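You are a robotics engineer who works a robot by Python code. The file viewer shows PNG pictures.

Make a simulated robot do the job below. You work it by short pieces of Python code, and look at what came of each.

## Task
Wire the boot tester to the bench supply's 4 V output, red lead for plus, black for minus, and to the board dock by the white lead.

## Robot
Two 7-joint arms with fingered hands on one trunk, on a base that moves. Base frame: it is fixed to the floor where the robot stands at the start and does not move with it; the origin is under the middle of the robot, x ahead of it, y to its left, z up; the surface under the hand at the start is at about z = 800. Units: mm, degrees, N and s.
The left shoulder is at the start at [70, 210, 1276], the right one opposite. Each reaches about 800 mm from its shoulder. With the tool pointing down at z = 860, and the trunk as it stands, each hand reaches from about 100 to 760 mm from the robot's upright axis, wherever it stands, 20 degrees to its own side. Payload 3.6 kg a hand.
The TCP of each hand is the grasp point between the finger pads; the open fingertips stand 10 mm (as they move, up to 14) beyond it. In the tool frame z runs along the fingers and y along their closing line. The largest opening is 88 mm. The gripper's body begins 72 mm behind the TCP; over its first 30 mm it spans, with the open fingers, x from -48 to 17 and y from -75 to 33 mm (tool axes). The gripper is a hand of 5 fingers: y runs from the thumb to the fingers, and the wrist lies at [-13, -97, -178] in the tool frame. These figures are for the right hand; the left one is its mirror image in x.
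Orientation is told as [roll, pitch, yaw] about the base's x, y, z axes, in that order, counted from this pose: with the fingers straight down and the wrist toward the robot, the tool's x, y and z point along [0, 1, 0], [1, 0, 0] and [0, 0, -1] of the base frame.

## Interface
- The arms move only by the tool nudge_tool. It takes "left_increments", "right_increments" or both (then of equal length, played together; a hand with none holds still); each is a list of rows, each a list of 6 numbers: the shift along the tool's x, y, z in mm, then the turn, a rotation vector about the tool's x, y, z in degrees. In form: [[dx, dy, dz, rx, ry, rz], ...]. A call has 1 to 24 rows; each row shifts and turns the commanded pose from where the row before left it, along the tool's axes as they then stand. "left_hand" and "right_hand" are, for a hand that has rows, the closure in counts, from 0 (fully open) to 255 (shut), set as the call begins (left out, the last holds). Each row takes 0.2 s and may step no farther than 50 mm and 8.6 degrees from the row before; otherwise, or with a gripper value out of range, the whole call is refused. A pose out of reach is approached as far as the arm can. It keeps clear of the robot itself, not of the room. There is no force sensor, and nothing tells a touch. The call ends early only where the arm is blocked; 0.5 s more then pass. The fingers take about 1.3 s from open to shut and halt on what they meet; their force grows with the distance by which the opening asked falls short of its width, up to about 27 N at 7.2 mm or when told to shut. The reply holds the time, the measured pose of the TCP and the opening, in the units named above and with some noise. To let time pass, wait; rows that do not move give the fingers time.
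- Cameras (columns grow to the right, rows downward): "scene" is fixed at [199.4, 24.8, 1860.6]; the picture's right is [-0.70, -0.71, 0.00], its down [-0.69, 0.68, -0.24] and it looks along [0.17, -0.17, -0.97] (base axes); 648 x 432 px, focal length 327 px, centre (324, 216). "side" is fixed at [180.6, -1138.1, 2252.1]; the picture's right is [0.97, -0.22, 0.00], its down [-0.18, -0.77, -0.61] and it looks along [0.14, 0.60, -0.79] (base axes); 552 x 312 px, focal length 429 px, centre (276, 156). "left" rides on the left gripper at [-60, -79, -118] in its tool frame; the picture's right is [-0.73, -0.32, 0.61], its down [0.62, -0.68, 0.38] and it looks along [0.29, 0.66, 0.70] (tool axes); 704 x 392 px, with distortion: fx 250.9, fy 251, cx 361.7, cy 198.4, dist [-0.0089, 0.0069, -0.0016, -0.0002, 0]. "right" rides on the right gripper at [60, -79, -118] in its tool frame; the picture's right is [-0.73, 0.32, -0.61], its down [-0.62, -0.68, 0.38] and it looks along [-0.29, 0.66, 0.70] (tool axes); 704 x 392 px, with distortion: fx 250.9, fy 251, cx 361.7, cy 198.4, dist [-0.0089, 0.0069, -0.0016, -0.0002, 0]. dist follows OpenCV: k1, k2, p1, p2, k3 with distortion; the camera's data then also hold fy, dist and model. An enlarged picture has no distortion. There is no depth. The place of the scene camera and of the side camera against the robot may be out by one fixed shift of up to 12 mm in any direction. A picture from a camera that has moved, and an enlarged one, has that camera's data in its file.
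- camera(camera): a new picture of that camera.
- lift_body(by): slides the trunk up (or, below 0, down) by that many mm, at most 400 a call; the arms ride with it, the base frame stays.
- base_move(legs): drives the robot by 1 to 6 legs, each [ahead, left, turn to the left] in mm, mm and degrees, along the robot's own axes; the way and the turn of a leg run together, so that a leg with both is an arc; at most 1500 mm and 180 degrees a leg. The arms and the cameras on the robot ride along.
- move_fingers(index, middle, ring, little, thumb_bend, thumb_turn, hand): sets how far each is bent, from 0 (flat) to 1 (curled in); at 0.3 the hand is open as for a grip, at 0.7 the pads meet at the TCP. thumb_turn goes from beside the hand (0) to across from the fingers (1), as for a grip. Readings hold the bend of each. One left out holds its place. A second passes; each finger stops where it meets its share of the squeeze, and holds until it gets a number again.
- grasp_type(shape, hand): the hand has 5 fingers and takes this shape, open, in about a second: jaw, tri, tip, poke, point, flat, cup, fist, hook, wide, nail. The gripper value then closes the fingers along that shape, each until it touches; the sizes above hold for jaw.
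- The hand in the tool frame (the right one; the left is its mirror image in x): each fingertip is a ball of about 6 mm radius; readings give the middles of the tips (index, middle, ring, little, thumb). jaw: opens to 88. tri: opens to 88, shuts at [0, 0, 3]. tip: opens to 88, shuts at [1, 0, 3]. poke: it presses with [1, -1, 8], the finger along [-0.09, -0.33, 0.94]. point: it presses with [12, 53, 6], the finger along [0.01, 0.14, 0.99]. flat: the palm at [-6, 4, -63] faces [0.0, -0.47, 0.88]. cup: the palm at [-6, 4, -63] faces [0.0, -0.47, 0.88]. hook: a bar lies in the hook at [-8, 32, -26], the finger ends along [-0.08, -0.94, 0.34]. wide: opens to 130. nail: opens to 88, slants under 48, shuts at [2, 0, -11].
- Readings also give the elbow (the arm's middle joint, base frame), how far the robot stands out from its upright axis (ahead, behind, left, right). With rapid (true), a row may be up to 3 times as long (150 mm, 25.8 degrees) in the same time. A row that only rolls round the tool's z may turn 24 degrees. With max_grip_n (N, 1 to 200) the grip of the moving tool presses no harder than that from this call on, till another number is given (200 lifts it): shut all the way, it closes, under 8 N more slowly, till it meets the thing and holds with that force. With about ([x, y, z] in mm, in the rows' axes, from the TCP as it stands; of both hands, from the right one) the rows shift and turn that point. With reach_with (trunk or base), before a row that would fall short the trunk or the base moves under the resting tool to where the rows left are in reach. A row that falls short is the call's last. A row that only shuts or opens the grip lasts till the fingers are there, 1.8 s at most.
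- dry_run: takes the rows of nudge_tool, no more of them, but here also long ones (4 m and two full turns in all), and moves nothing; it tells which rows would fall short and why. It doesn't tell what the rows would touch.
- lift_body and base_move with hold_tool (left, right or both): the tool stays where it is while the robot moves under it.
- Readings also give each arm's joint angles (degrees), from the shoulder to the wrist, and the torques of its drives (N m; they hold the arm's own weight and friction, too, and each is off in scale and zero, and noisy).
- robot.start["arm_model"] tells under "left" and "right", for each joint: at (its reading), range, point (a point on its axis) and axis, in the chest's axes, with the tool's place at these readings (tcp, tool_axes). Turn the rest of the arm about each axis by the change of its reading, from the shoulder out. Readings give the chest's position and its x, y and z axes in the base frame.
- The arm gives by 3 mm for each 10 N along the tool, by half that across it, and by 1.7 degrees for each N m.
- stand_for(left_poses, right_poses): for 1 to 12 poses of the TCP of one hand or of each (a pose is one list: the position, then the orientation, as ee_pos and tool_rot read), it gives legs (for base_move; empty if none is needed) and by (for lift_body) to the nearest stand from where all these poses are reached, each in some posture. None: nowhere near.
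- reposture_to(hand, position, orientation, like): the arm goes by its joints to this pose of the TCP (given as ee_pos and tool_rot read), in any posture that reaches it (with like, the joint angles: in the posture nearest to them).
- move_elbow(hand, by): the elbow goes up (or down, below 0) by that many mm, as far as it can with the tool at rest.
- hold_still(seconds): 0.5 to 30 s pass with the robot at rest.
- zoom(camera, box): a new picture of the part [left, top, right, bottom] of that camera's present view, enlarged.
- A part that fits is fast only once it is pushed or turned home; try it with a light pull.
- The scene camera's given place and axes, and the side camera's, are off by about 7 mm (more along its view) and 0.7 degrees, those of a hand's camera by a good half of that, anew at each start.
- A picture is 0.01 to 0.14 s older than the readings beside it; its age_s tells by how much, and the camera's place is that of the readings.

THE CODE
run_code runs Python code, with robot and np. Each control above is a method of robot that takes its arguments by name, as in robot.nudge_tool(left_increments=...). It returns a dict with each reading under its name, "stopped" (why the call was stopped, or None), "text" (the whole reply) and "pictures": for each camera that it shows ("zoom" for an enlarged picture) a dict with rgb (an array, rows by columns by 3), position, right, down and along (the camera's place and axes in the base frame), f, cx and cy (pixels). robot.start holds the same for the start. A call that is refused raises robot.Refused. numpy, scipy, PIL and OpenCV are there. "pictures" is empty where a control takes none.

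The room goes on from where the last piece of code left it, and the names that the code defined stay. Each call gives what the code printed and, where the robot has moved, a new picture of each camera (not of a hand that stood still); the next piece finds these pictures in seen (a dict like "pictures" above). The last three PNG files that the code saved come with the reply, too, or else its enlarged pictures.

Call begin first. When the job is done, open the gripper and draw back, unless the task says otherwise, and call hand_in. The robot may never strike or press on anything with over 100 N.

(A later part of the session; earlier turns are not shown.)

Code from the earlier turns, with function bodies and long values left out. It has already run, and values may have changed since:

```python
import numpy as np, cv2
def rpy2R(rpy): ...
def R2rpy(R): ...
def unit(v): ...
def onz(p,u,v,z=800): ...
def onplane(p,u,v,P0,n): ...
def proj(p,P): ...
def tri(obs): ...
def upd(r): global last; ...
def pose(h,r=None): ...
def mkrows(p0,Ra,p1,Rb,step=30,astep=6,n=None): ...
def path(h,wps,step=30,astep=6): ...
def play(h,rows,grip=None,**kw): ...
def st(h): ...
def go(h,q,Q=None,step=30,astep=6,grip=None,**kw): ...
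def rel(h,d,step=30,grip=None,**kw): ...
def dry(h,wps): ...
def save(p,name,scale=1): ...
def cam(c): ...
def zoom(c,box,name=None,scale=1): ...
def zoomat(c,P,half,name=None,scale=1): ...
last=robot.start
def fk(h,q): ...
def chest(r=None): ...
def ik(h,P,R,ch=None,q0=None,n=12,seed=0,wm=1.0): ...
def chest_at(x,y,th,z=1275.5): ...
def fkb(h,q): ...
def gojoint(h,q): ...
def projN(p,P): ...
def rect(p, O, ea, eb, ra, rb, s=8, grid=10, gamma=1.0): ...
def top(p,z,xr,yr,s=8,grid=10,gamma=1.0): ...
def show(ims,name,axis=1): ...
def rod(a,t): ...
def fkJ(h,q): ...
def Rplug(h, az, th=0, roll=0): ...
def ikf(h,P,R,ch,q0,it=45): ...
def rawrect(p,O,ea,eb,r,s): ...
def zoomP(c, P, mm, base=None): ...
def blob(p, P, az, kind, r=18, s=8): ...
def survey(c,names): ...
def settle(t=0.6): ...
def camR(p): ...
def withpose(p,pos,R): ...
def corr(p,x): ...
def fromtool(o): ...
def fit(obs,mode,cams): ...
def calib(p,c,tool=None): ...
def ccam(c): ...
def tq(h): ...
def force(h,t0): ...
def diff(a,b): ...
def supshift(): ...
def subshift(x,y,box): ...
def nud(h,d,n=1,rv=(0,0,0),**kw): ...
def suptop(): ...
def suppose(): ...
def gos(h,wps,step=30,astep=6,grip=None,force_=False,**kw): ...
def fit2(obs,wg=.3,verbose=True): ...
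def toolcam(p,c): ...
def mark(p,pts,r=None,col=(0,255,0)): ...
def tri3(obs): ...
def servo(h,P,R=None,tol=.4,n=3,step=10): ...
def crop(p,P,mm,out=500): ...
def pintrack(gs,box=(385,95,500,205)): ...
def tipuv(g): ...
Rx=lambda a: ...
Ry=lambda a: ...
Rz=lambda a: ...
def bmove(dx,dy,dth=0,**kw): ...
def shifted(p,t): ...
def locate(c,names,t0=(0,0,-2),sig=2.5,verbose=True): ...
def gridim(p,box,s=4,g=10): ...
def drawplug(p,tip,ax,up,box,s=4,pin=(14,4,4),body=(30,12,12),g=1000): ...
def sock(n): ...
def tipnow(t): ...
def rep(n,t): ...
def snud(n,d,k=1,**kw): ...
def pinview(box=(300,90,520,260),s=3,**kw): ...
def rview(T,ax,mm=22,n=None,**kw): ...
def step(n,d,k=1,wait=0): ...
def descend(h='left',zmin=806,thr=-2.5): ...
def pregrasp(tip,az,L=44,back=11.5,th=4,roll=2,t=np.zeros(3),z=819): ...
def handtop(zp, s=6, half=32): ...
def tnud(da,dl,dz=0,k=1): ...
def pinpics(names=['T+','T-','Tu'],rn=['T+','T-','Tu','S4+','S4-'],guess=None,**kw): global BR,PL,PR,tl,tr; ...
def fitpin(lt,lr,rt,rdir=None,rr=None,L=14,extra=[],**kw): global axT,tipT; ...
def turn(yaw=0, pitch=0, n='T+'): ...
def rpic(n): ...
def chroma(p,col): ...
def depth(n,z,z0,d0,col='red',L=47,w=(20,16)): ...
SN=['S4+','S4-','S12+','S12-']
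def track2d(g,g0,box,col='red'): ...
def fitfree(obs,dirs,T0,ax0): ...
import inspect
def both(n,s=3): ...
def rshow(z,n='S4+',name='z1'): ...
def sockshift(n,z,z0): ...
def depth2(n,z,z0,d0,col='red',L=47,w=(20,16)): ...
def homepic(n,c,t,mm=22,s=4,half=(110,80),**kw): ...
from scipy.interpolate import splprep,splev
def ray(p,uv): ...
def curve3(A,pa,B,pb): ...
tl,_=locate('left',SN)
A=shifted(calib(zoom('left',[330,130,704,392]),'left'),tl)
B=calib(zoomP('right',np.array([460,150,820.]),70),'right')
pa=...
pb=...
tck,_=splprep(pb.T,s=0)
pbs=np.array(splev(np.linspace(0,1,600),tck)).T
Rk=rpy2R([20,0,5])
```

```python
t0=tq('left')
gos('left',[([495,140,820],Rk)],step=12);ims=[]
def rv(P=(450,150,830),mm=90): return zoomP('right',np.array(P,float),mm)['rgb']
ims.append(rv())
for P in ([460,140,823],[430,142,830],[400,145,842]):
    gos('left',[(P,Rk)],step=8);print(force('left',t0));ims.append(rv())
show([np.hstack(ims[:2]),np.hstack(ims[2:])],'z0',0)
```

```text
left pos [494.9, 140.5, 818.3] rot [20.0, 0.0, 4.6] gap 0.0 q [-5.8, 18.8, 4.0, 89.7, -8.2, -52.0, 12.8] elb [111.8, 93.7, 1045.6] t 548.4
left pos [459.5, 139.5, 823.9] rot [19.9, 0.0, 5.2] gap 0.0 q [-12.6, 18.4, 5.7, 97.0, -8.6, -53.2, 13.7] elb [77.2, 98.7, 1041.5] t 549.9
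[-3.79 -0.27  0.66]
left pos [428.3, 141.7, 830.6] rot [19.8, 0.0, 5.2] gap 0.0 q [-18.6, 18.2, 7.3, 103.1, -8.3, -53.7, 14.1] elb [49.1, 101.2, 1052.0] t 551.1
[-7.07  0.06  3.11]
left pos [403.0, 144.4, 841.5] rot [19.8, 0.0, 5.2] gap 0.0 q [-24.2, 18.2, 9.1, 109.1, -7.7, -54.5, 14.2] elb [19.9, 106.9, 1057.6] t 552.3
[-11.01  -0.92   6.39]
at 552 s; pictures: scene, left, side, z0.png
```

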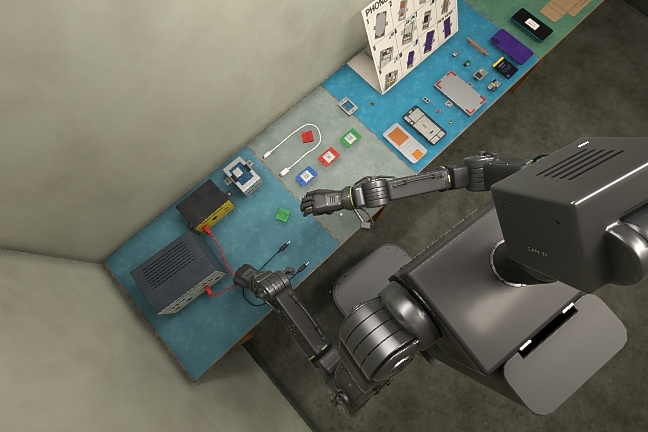

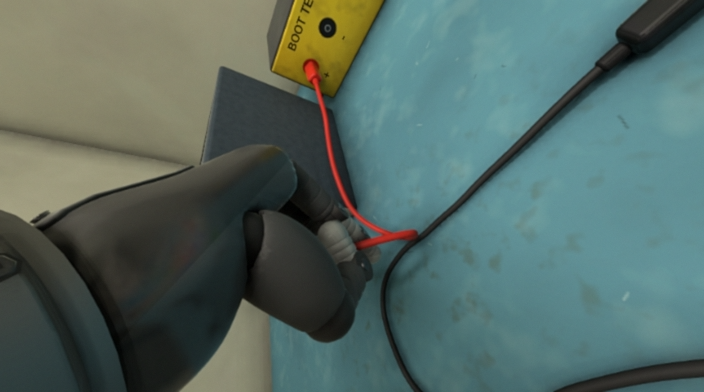

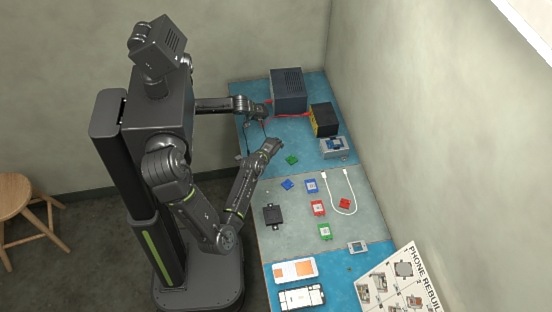

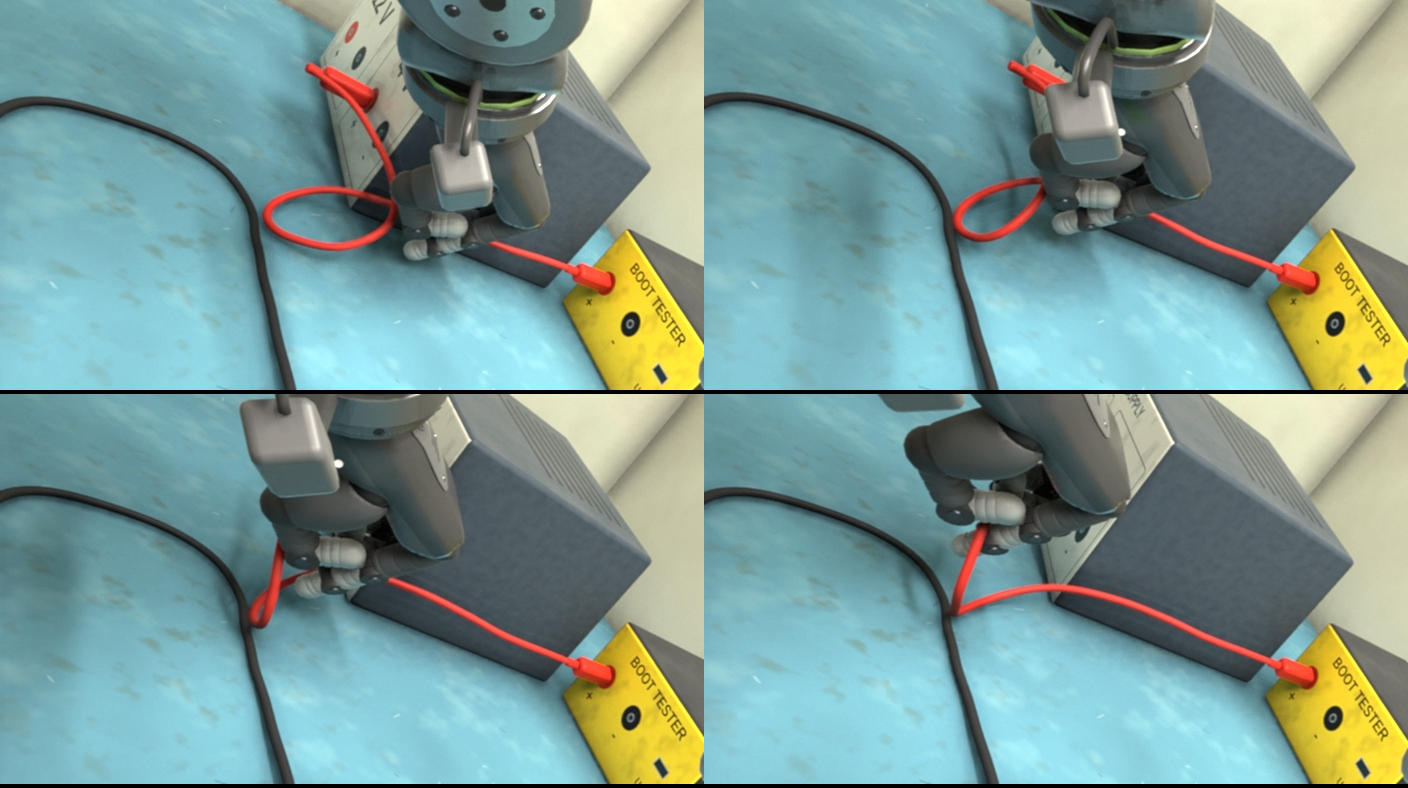

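```python
ims=[]
for P in ([380,140,840],[362,130,832]):
    gos('left',[(P,Rk)],step=6);ims.append(rv((420,150,830)))
ims.append(zoom('scene',[170,225,290,305])['rgb'][:390]);ims.append(cam('left')['rgb'][:390])
ims=[cv2.resize(i,(704,390)) for i in ims]
show([np.hstack(ims[:2]),np.hstack(ims[2:])],'z0',0)
```

```text
left pos [379.1, 141.8, 839.4] rot [20.2, 0.2, 4.6] gap 0.0 q [-28.3, 17.1, 9.4, 111.8, -8.9, -53.4, 14.5] elb [-2.6, 104.3, 1063.7] t 553.5
left pos [362.0, 129.9, 832.0] rot [20.0, 0.0, 5.2] gap 0.0 q [-30.9, 14.1, 8.9, 112.7, -12.5, -51.3, 16.0] elb [-16.2, 91.3, 1063.4] t 554.8
at 555 s; pictures: scene, left, side, z0.png
```

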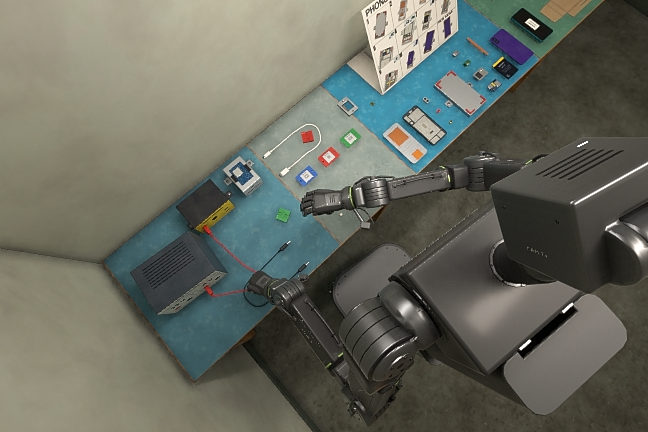

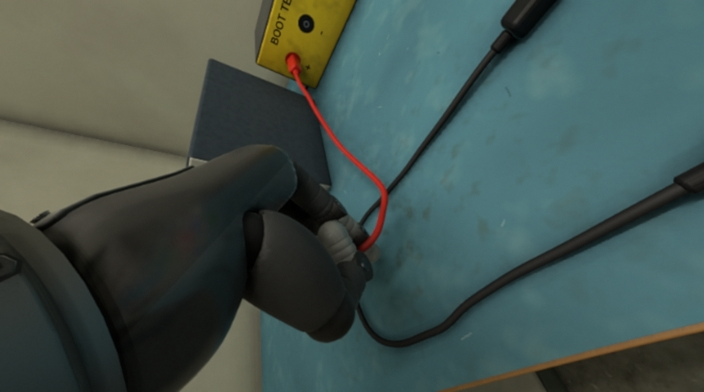

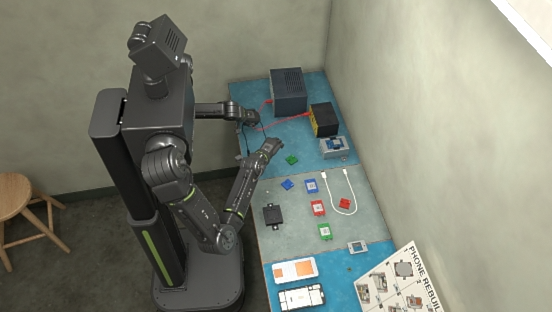

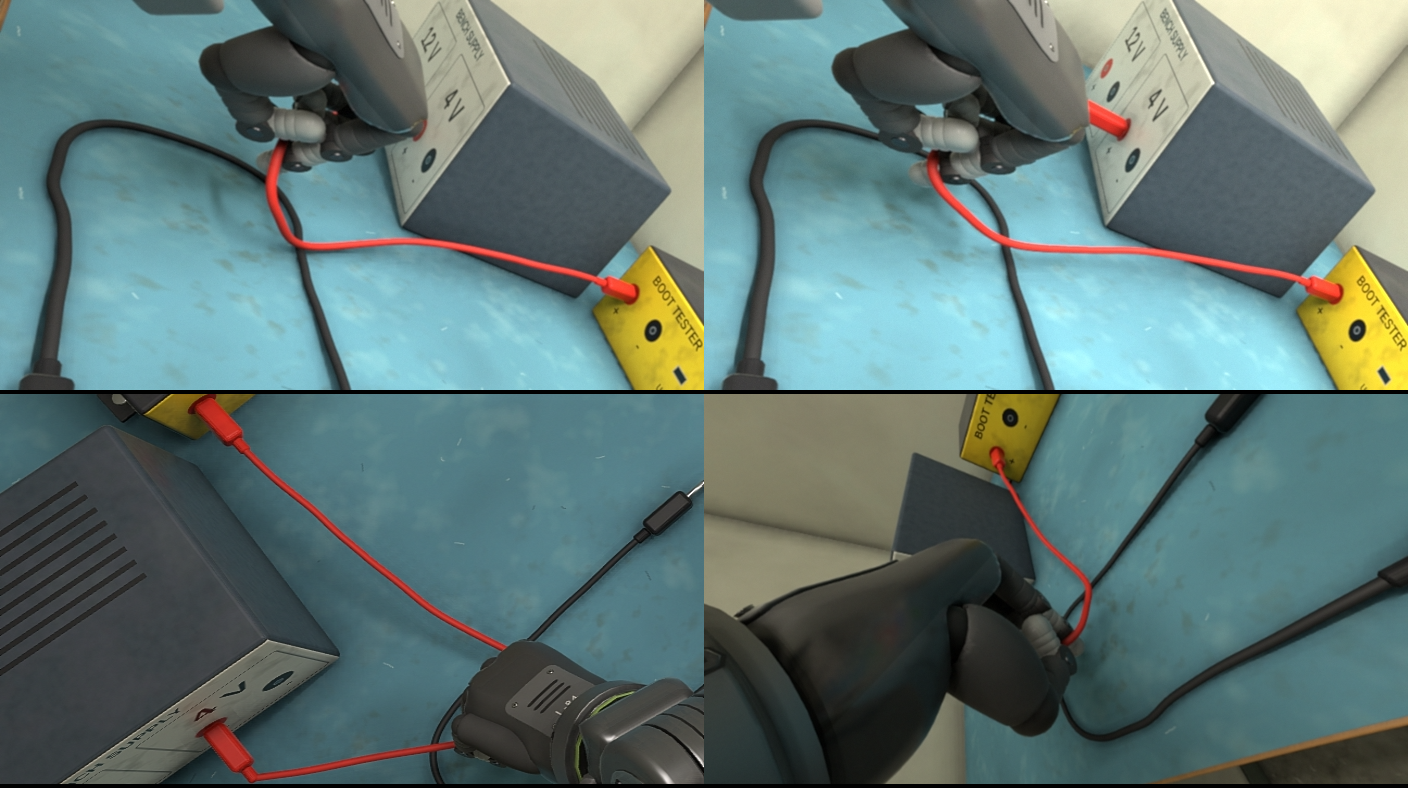

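```python
ims=[]
for P,r in (([385,112,832],[15,0,5]),([415,90,828],[8,0,5]),([440,75,820],[5,0,5])):
    gos('left',[(P,r)],step=8,astep=3);ims.append(rv((450,130,830),110))
ims.append(cam('left')['rgb'][:390])
ims=[cv2.resize(i,(704,390)) for i in ims]
show([np.hstack(ims[:2]),np.hstack(ims[2:])],'z0',0)
```

```text
left pos [385.1, 112.0, 830.8] rot [15.1, -0.1, 4.9] gap 0.0 q [-27.1, 15.1, 7.9, 111.3, -7.0, -52.4, 15.4] elb [2.5, 96.4, 1058.4] t 556.1
left pos [412.9, 90.8, 827.9] rot [8.0, 0.2, 4.9] gap 0.0 q [-21.8, 16.3, 6.9, 107.6, 0.8, -52.7, 15.0] elb [29.9, 97.4, 1053.7] t 557.6
left pos [440.8, 74.9, 821.7] rot [5.1, -0.2, 5.0] gap 0.0 q [-16.5, 15.6, 5.3, 102.6, 2.4, -51.7, 15.0] elb [56.7, 85.8, 1042.6] t 559.2
at 559 s; pictures: scene, left, side, z0.png
```

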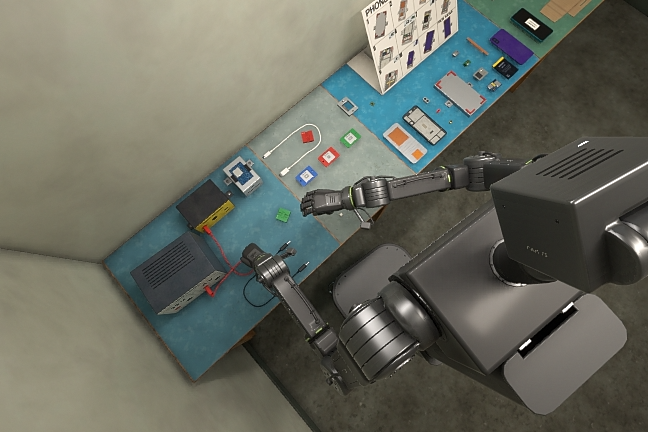

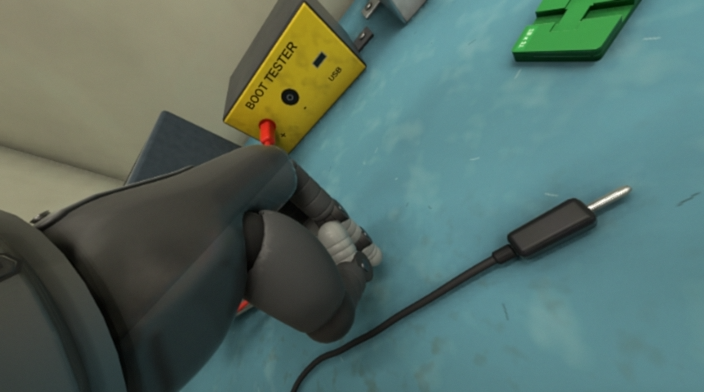

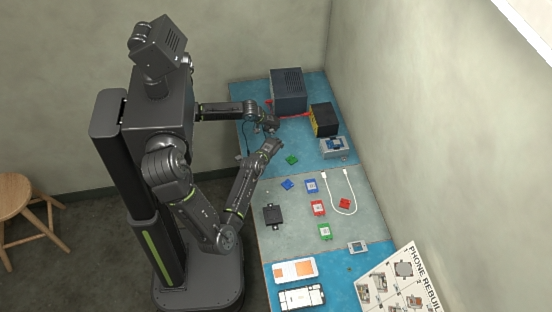

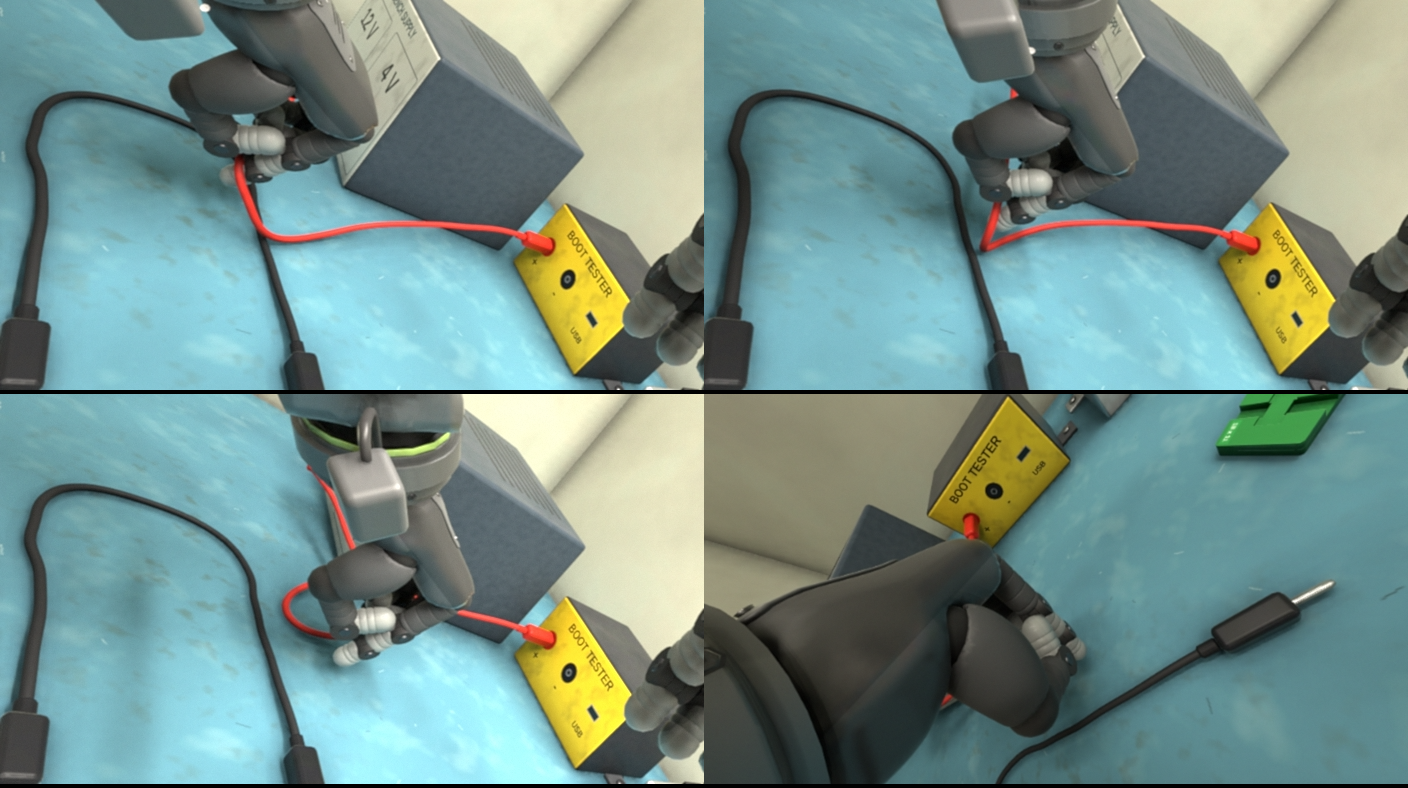

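```python
gos('left',[([440,70,900],[5,0,10]),([390,170,960],Rplug('left',-35,4,8))],step=20,astep=6);settle(.6)
tl,_=locate('left',SN)
A=shifted(calib(zoom('left',[330,130,704,392]),'left'),tl);B=calib(zoomP('right',np.array([460,170,820.]),70),'right')
show([cv2.resize(A['rgb'],None,fx=1.4,fy=1.4),cv2.resize(B['rgb'],None,fx=1.4,fy=1.4)],'z0')
```

```text
left pos [389.6, 168.4, 959.3] rot [-4.1, -8.0, 55.2] gap 0.0 q [-23.1, 10.3, 19.9, 129.9, -15.8, -79.1, 52.9] elb [15.8, 69.2, 1048.0] t 562.2
left offset [-0.24  0.85 -2.76] used ['S4-', 'S12+', 'S12-'] res [-0.02  0.01 -0.02 -0.    0.05 -0.  ] sd [0.2  0.37 0.39]
at 563 s; pictures: scene, left, side, z0.png
```

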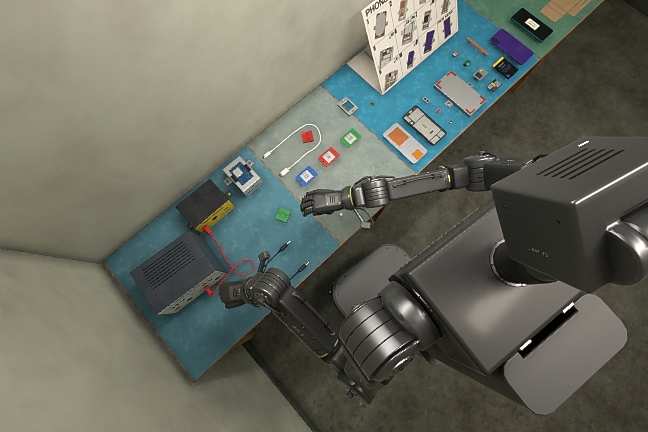

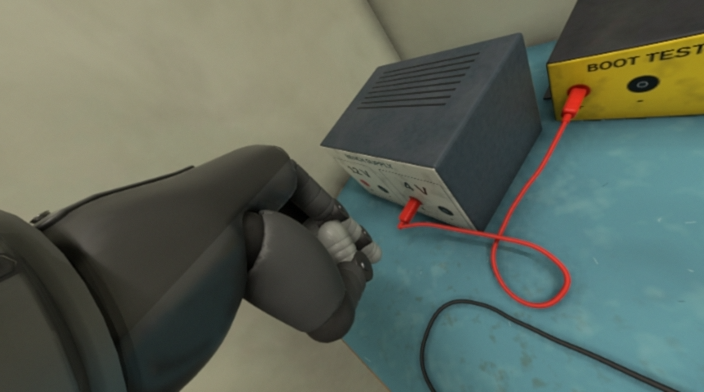

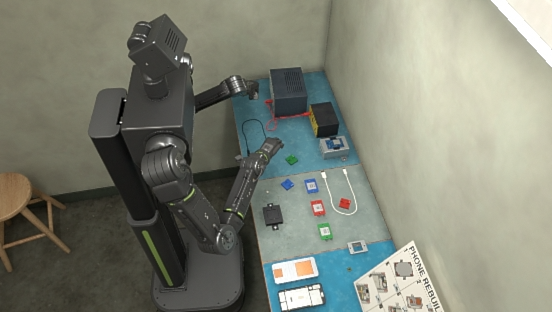

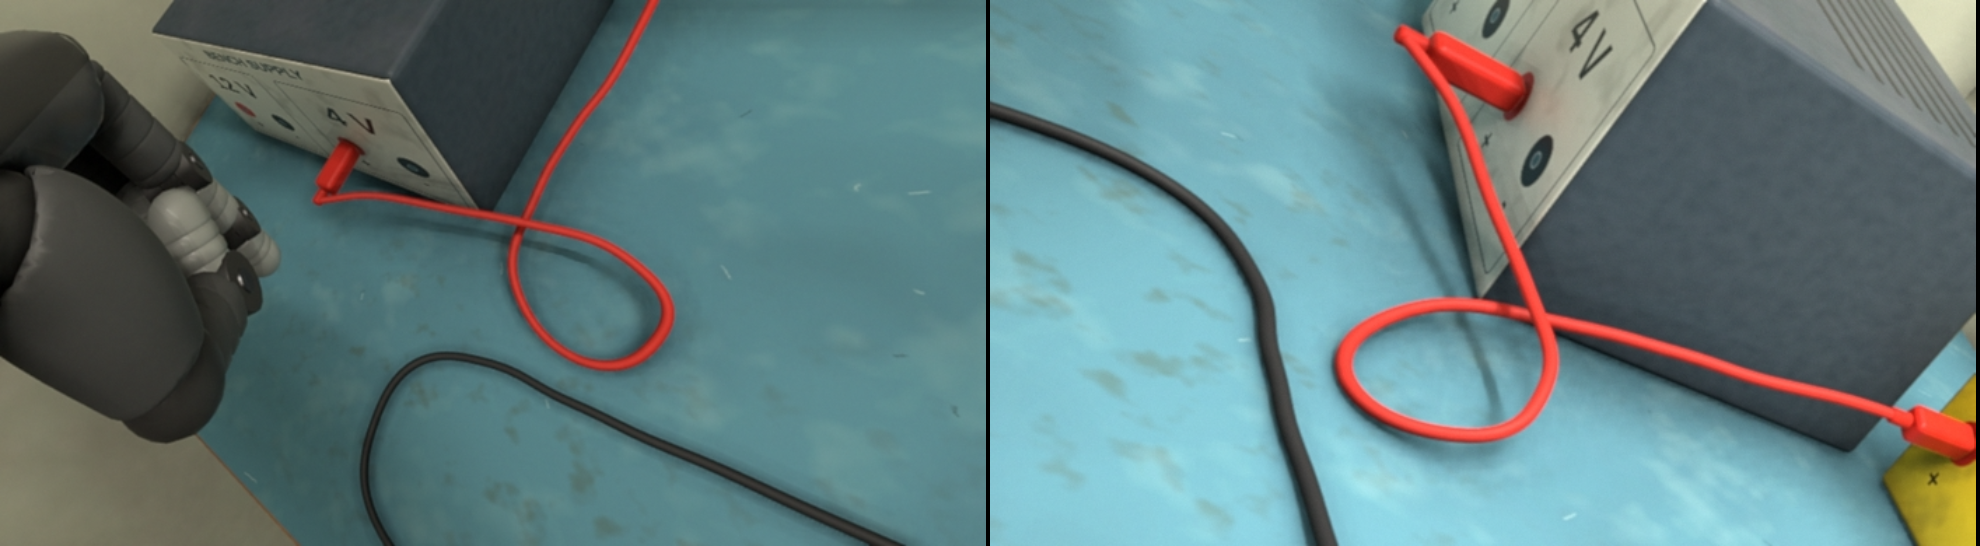

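```python
def match(A,pa,B,pb):
    tck,_=splprep(pb.T,s=0);pbs=np.array(splev(np.linspace(0,1,600),tck)).T;out=[]
    for uv in pa:
        da=ray(A,uv);E=[];XX=[]
        for q in pbs:
            db=ray(B,q);s=np.linalg.lstsq(np.c_[da,-db],B['position']-A['position'],rcond=None)[0]
            X1=A['position']+s[0]*da;X2=B['position']+s[1]*db;E.append(np.linalg.norm(X1-X2));XX.append(X1)
        j=int(np.argmin(E));out.append(np.r_[XX[j],E[j]])
    return np.array(out)
pa=np.array([(319,200),(360,195),(400,199),(440,208),(480,215),(520,222),(570,231),(610,248),(650,276)])/1.4
pb=(np.array([(1405,35),(1430,72),(1460,122),(1485,188),(1510,248),(1535,308),(1550,355),(1545,392),(1525,421),(1480,435)])-[990,0])/1.4
S,a=sock('S4-');l=np.cross([0,0,1],a)
for c in match(A,pa,B,pb): d=c[:3]-S;print(c.round(1),'along %.1f left %.1f up %.1f'%(d@a,d@l,d[2]))
print(proj(B,S)*1.4+[990,0],proj(A,S)*1.4)
```

```text
[444.3 253.6 843.2   0. ] along -36.4 left 39.7 up 1.2
[455.4 234.1 838.6   0. ] along -23.4 left 21.5 up -3.4
[460.9 213.9 834.5   0. ] along -15.8 left 2.0 up -7.5
[463.  193.6 831.9   0. ] along -11.7 left -18.1 up -10.1
[465.9 175.5 829.8   0. ] along -7.0 left -35.8 up -12.3
[468.6 159.1 827.3   0.1] along -2.7 left -51.8 up -14.7
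[471.6 140.4 824.5   0. ] along 2.2 left -70.1 up -17.5
[475.4 129.3 806.9   0. ] along 7.1 left -80.8 up -35.2
[461.3 109.8 827.8   0. ] along -5.0 left -101.6 up -14.2
[1536.85  164.14] [413.08 167.65]
at 563 s; pictures: none, as the robot has not moved
```

```python
Rp=Rplug('left',-20,12,8)
gos('left',[([440,185,900],Rp),([462,183,850],Rp)],step=15,astep=5);settle(.5)
print(np.array(last['left_fingertips']))
show([rv((460,190,840),60),cam('left')['rgb']],'z0')
```

```text
left pos [461.1, 183.6, 849.0] rot [-11.9, -7.8, 70.1] gap 0.0 q [-10.0, 11.1, 13.7, 97.4, -26.8, -64.4, 79.1] elb [84.0, 63.2, 1036.1] t 565.4
[[ -2.4  -0.7   2.9]
 [  7.   -3.1 -38.7]
 [ 20.5  -5.8 -45.8]
 [ 32.1  -7.5 -52.1]
 [ -5.8  -2.3 -33.9]]
at 566 s; pictures: scene, left, side, z0.png
```

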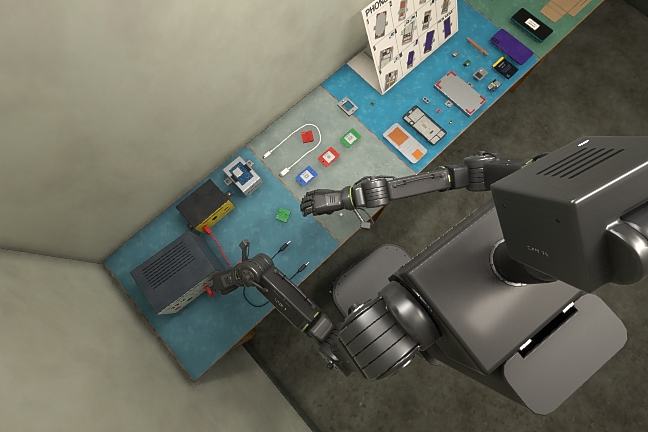

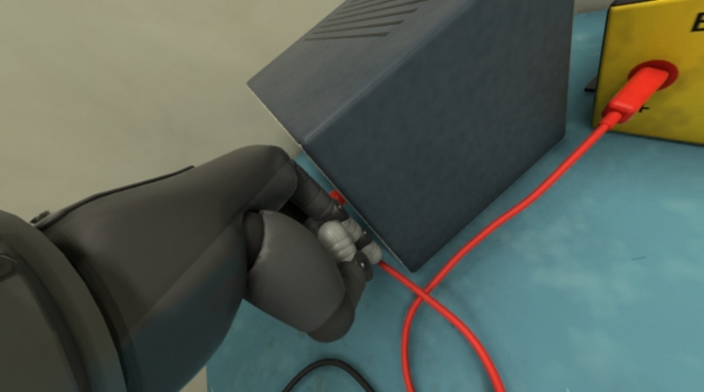

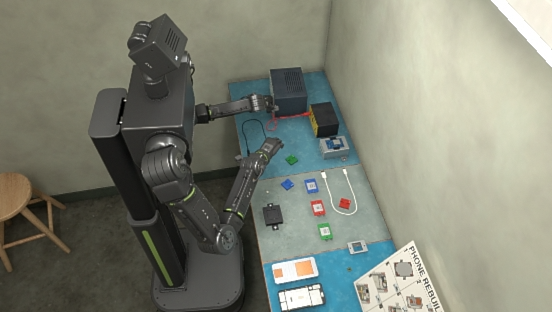

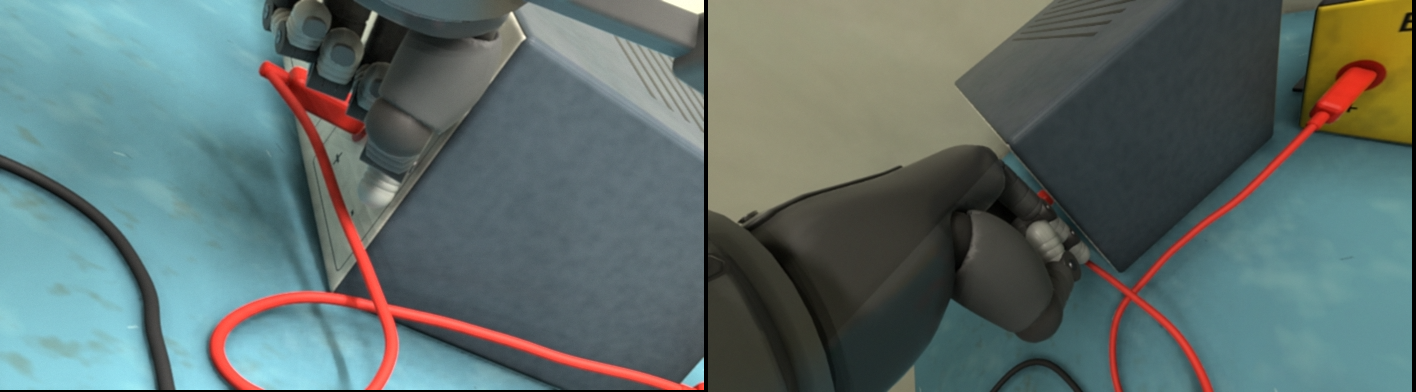

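```python
gos('left',[([461,184,835],Rp),([456,184,820],Rp)],step=5,astep=5);settle(2)
i1=rv((460,190,830),60)
gos('left',[([452,184,850],Rp),([390,170,960],Rplug('left',-35,4,8))],step=15,astep=5);settle(1)
tl,_=locate('left',SN)
A=shifted(calib(zoom('left',[330,130,704,392]),'left'),tl);B=calib(zoomP('right',np.array([460,170,820.]),70),'right')
show([cv2.resize(A['rgb'],None,fx=1.4,fy=1.4),cv2.resize(B['rgb'],None,fx=1.4,fy=1.4)],'z0');show([i1],'z1')
```

```text
left pos [457.0, 185.3, 821.1] rot [-12.2, -8.3, 70.1] gap 0.0 q [-10.7, 14.0, 9.7, 92.1, -28.0, -61.4, 86.5] elb [80.2, 76.6, 1036.7] t 567.8
left pos [389.9, 171.2, 959.3] rot [-4.1, -8.1, 54.9] gap 0.0 q [-23.5, 11.9, 19.5, 129.9, -15.0, -79.5, 54.1] elb [17.5, 79.6, 1050.8] t 572.4
left offset [ 0.38 -0.67 -1.59] used ['S4-', 'S12+', 'S12-'] res [ 0.03 -0.07 -0.02  0.03 -0.01  0.05] sd [0.19 0.37 0.39]
at 573 s; pictures: scene, left, side, z0.png, z1.png
```

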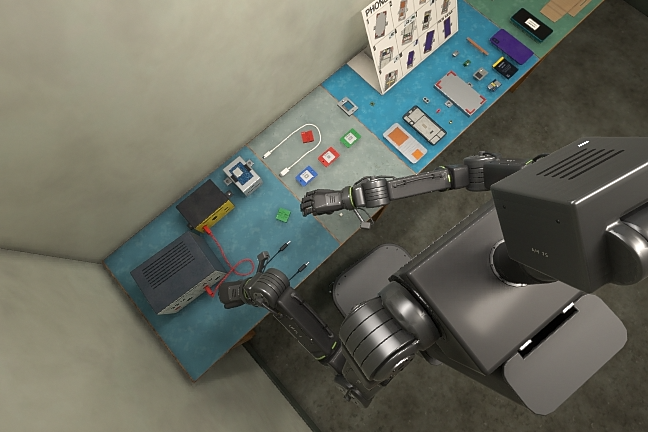

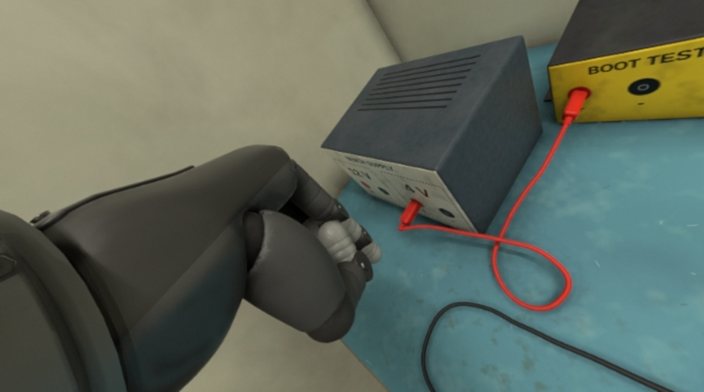

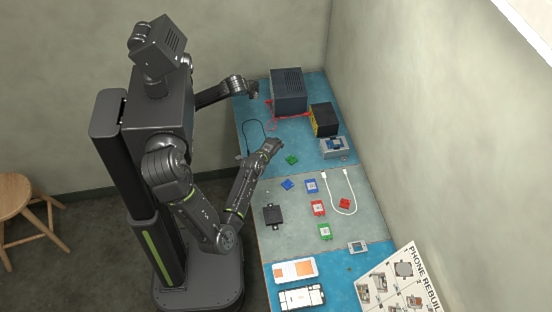

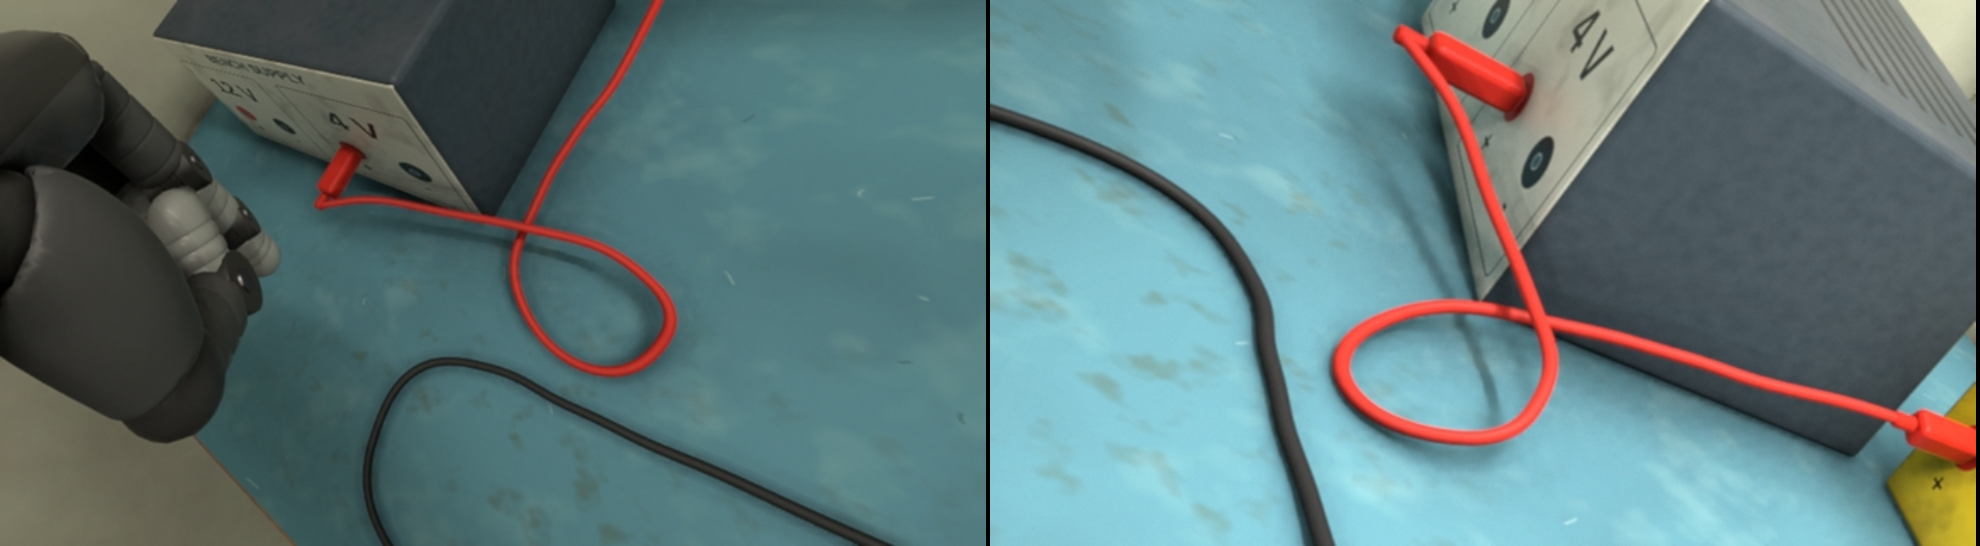

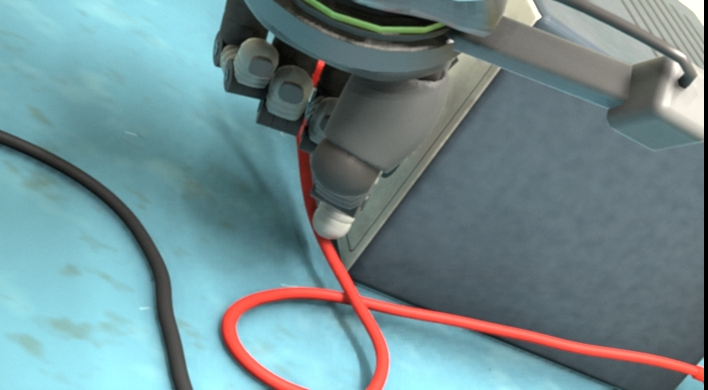

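```python
gos('right',[([420,-230,930],[0,-33,52])],step=25,astep=4)
upd(robot.grasp_type(shape='tri',hand='left'))
Ra=Rplug('left',-91.5,4,2)
print(dry('left',[([409,60,920],Rplug('left',-70,4,2)),([409,0,860],Ra),([409,0,811],Ra),([409,0,850],Ra),([400,100,855],Rplug('left',-45,4,5)),([390,218,850],Rplug('left',-5.8,5,8))])['text'])
gos('left',[([409,60,920],Rplug('left',-70,4,2)),([409,5,850],Ra)],step=20,astep=6,grip=175);settle(.6)
tl,_=locate('left',['T-','Tu','Du'])
z=calib(zoomP('left',np.array([409,-8,806.]),30),'left')
show([top(shifted(z,np.array([-1,1,-2.])),806,[380,440],[-45,25],10,5,.7)],'z0')
```

```text
right pos [420.2, -229.1, 928.3] rot [0.0, -33.1, 51.8] gap 18.2 q [26.3, 36.2, -70.9, 102.9, 18.6, -9.7, 19.1] elb [140.6, -595.6, 1102.0] t 575.0
every row is in reach
left fingertips at the last pose, as now bent (base frame): [[403.0, 262.0, 855.0], [388.0, 263.0, 853.0], [365.0, 207.0, 894.0], [354.0, 205.0, 899.0], [386.0, 170.0, 843.0]]
every row is in reach
left fingertips at the last pose, as now bent (base frame): [[403.0, 262.0, 855.0], [388.0, 263.0, 853.0], [365.0, 207.0, 894.0], [354.0, 205.0, 899.0], [386.0, 170.0, 843.0]]
left pos [407.8, 5.1, 852.5] rot [-4.0, -2.0, -1.5] gap 27.7 q [-23.4, 24.8, -5.0, 114.4, 7.3, -49.9, 27.2] elb [33.9, 133.5, 1068.1] t 578.7
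left offset [ 0.18 -0.82 -3.58] used ['Tu', 'Du'] res [-0.09 -0.11  0.09  0.11] sd [0.5  0.11 0.22]
at 579 s; pictures: scene, right, left, side, z0.png
```

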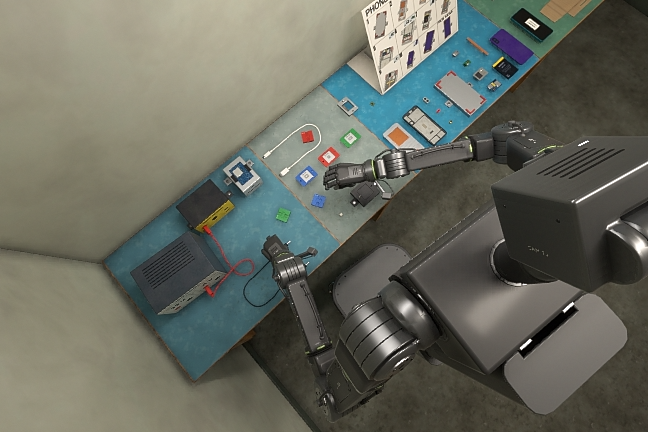

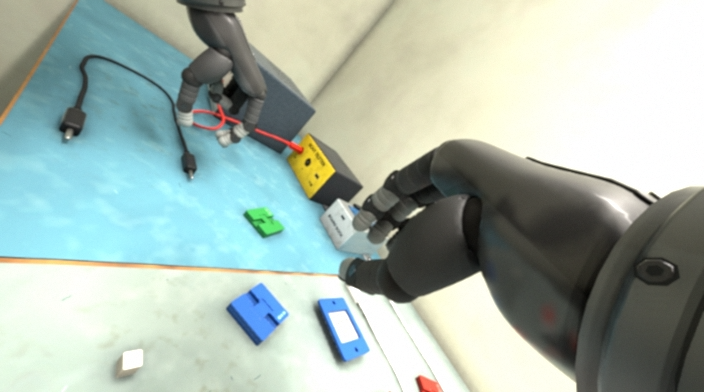

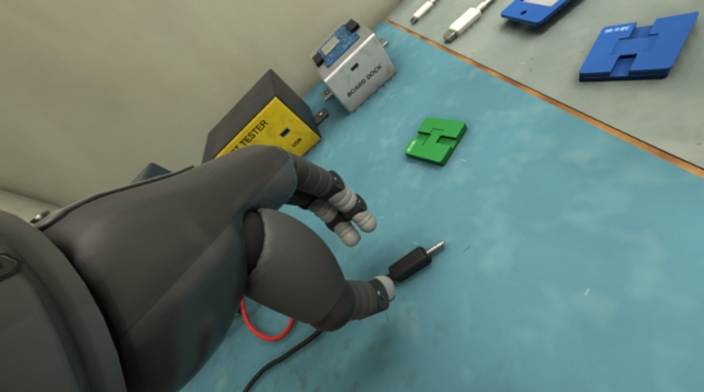

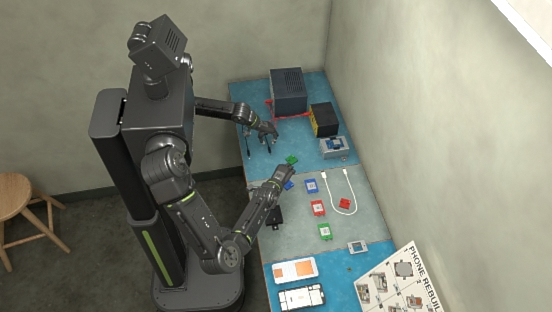

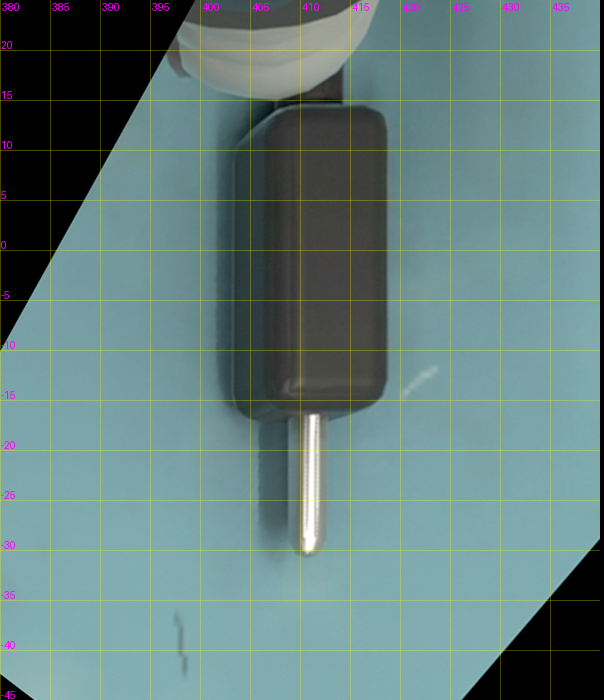

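```python
P,R=pregrasp([410.6,-30.5,806],-90.4,back=12.3,t=np.array([-1,1,-2.]))
descend();nud('left',[0,0,1.2]);settle(.5);st('left')
show([handtop(4.2)],'z0')
```

```text
left pos [412.6, -2.8, 817.6] rot [-4.0, -1.9, -0.6] gap 27.7 q [-21.2, 21.8, -6.6, 106.8, 4.7, -45.0, 27.2] elb [36.4, 112.6, 1057.5] t 581.0
contact [411.9, -2.1, 811.7] [ 2.87 -0.81 -2.99]
left pos [413.0, -1.7, 813.6] rot [-4.0, -1.9, -0.6] gap 27.7 q [-20.9, 21.5, -6.8, 105.6, 4.5, -44.1, 27.1] elb [40.6, 112.0, 1059.0] t 586.5
at 587 s; pictures: scene, left, side, z0.png
```

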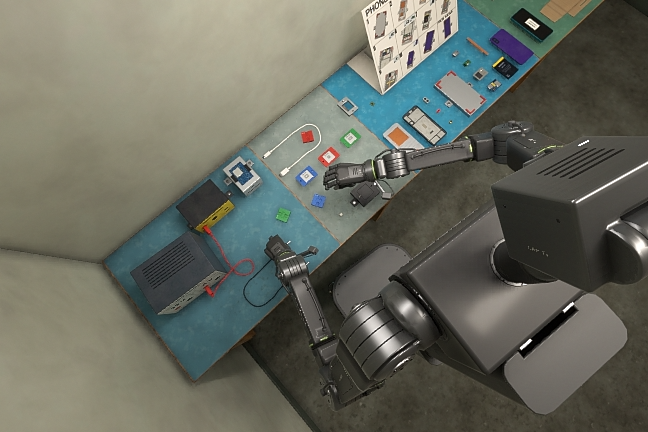

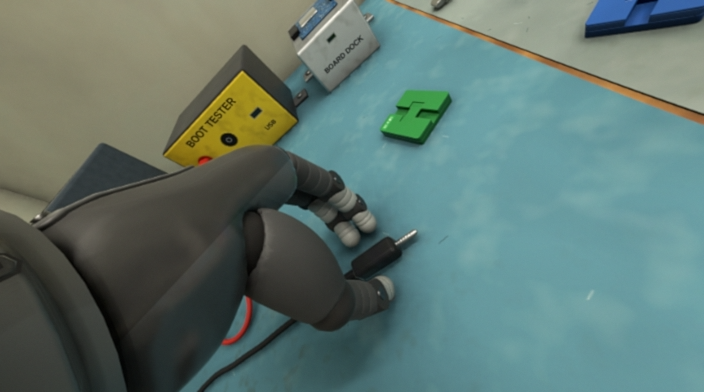

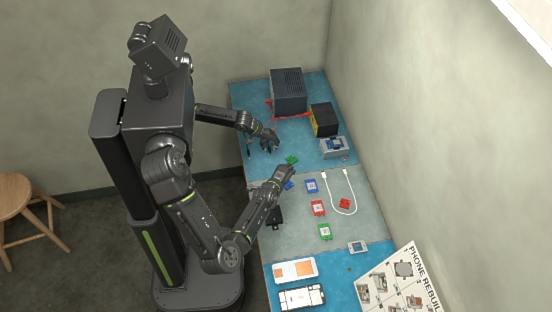

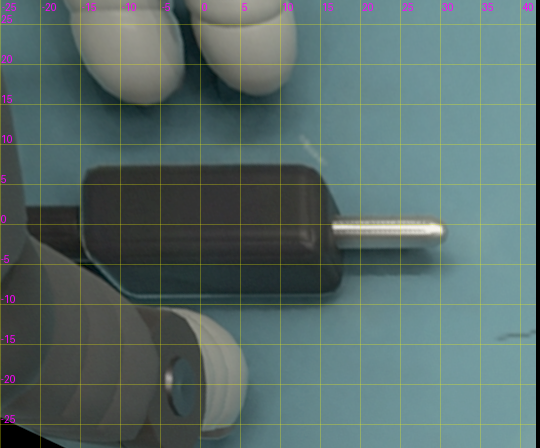

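```python
nud('left',[0,1.2,0]);settle(.5);t0=tq('left')
for i in range(4):
    nud('left',[0,0,-1.0]);settle(.5);F=force('left',t0);print(last['left_ee_pos'],F)
    if F[2]<-4.5: break
```

```text
[412.1, -1.1, 810.8] [ 0.37 -0.83 -0.81]
[412.4, 0.4, 810.7] [-0.78 -0.32  0.4 ]
[412.5, 0.4, 810.5] [-1.45 -0.67 -1.15]
[412.7, 0.1, 810.7] [-0.32 -1.3  -5.59]
at 591 s; pictures: scene, side
```

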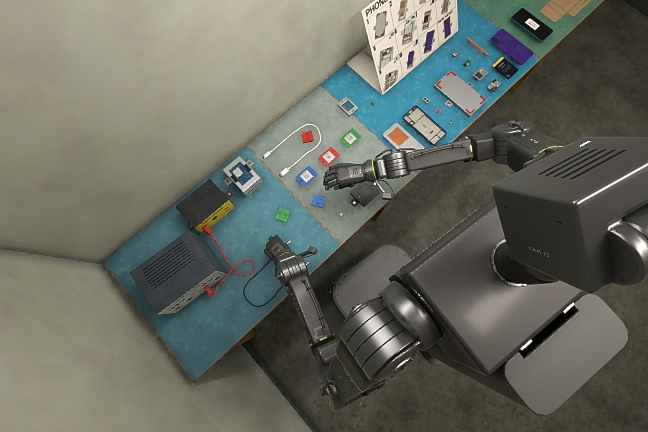

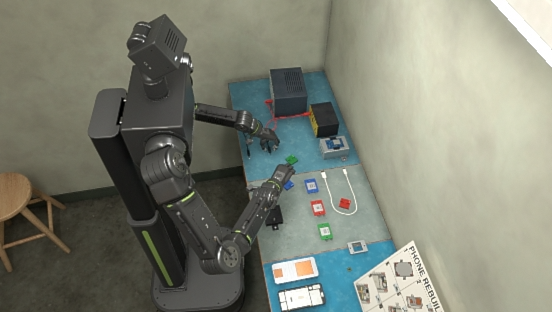

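```python
nud('left',[0,0,1.6]);settle(.5);print(force('left',t0));ims=[handtop(4.2)]
for g in (205,220,234):
    nud('left',[0,0,0],3,grip=g);print(g,last['left_ee_pos'],np.array(last['left_fingertips'])[[0,1,4]].ravel(),force('left',t0))
    if g>205: ims.append(handtop(4.2))
show(ims,'z0')
```

```text
[-2.15 -0.77 -0.96]
205 [412.2, -0.3, 809.5] [ -6.7  15.4   4.6   6.9  15.6   2.8  -0.8 -15.6   1.6] [-2.73  0.51 -0.77]
220 [411.8, -0.9, 810.1] [ -6.6  10.4   2.9   7.3  10.5   1.9  -0.7 -10.9   2. ] [ 0.24 -0.99 -1.97]
234 [412.0, -1.0, 810.3] [ -6.9  10.2   2.5   6.7   9.6   2.2  -0.7 -10.9   2. ] [-3.11 -0.37  1.22]
at 597 s; pictures: scene, left, side, z0.png
```

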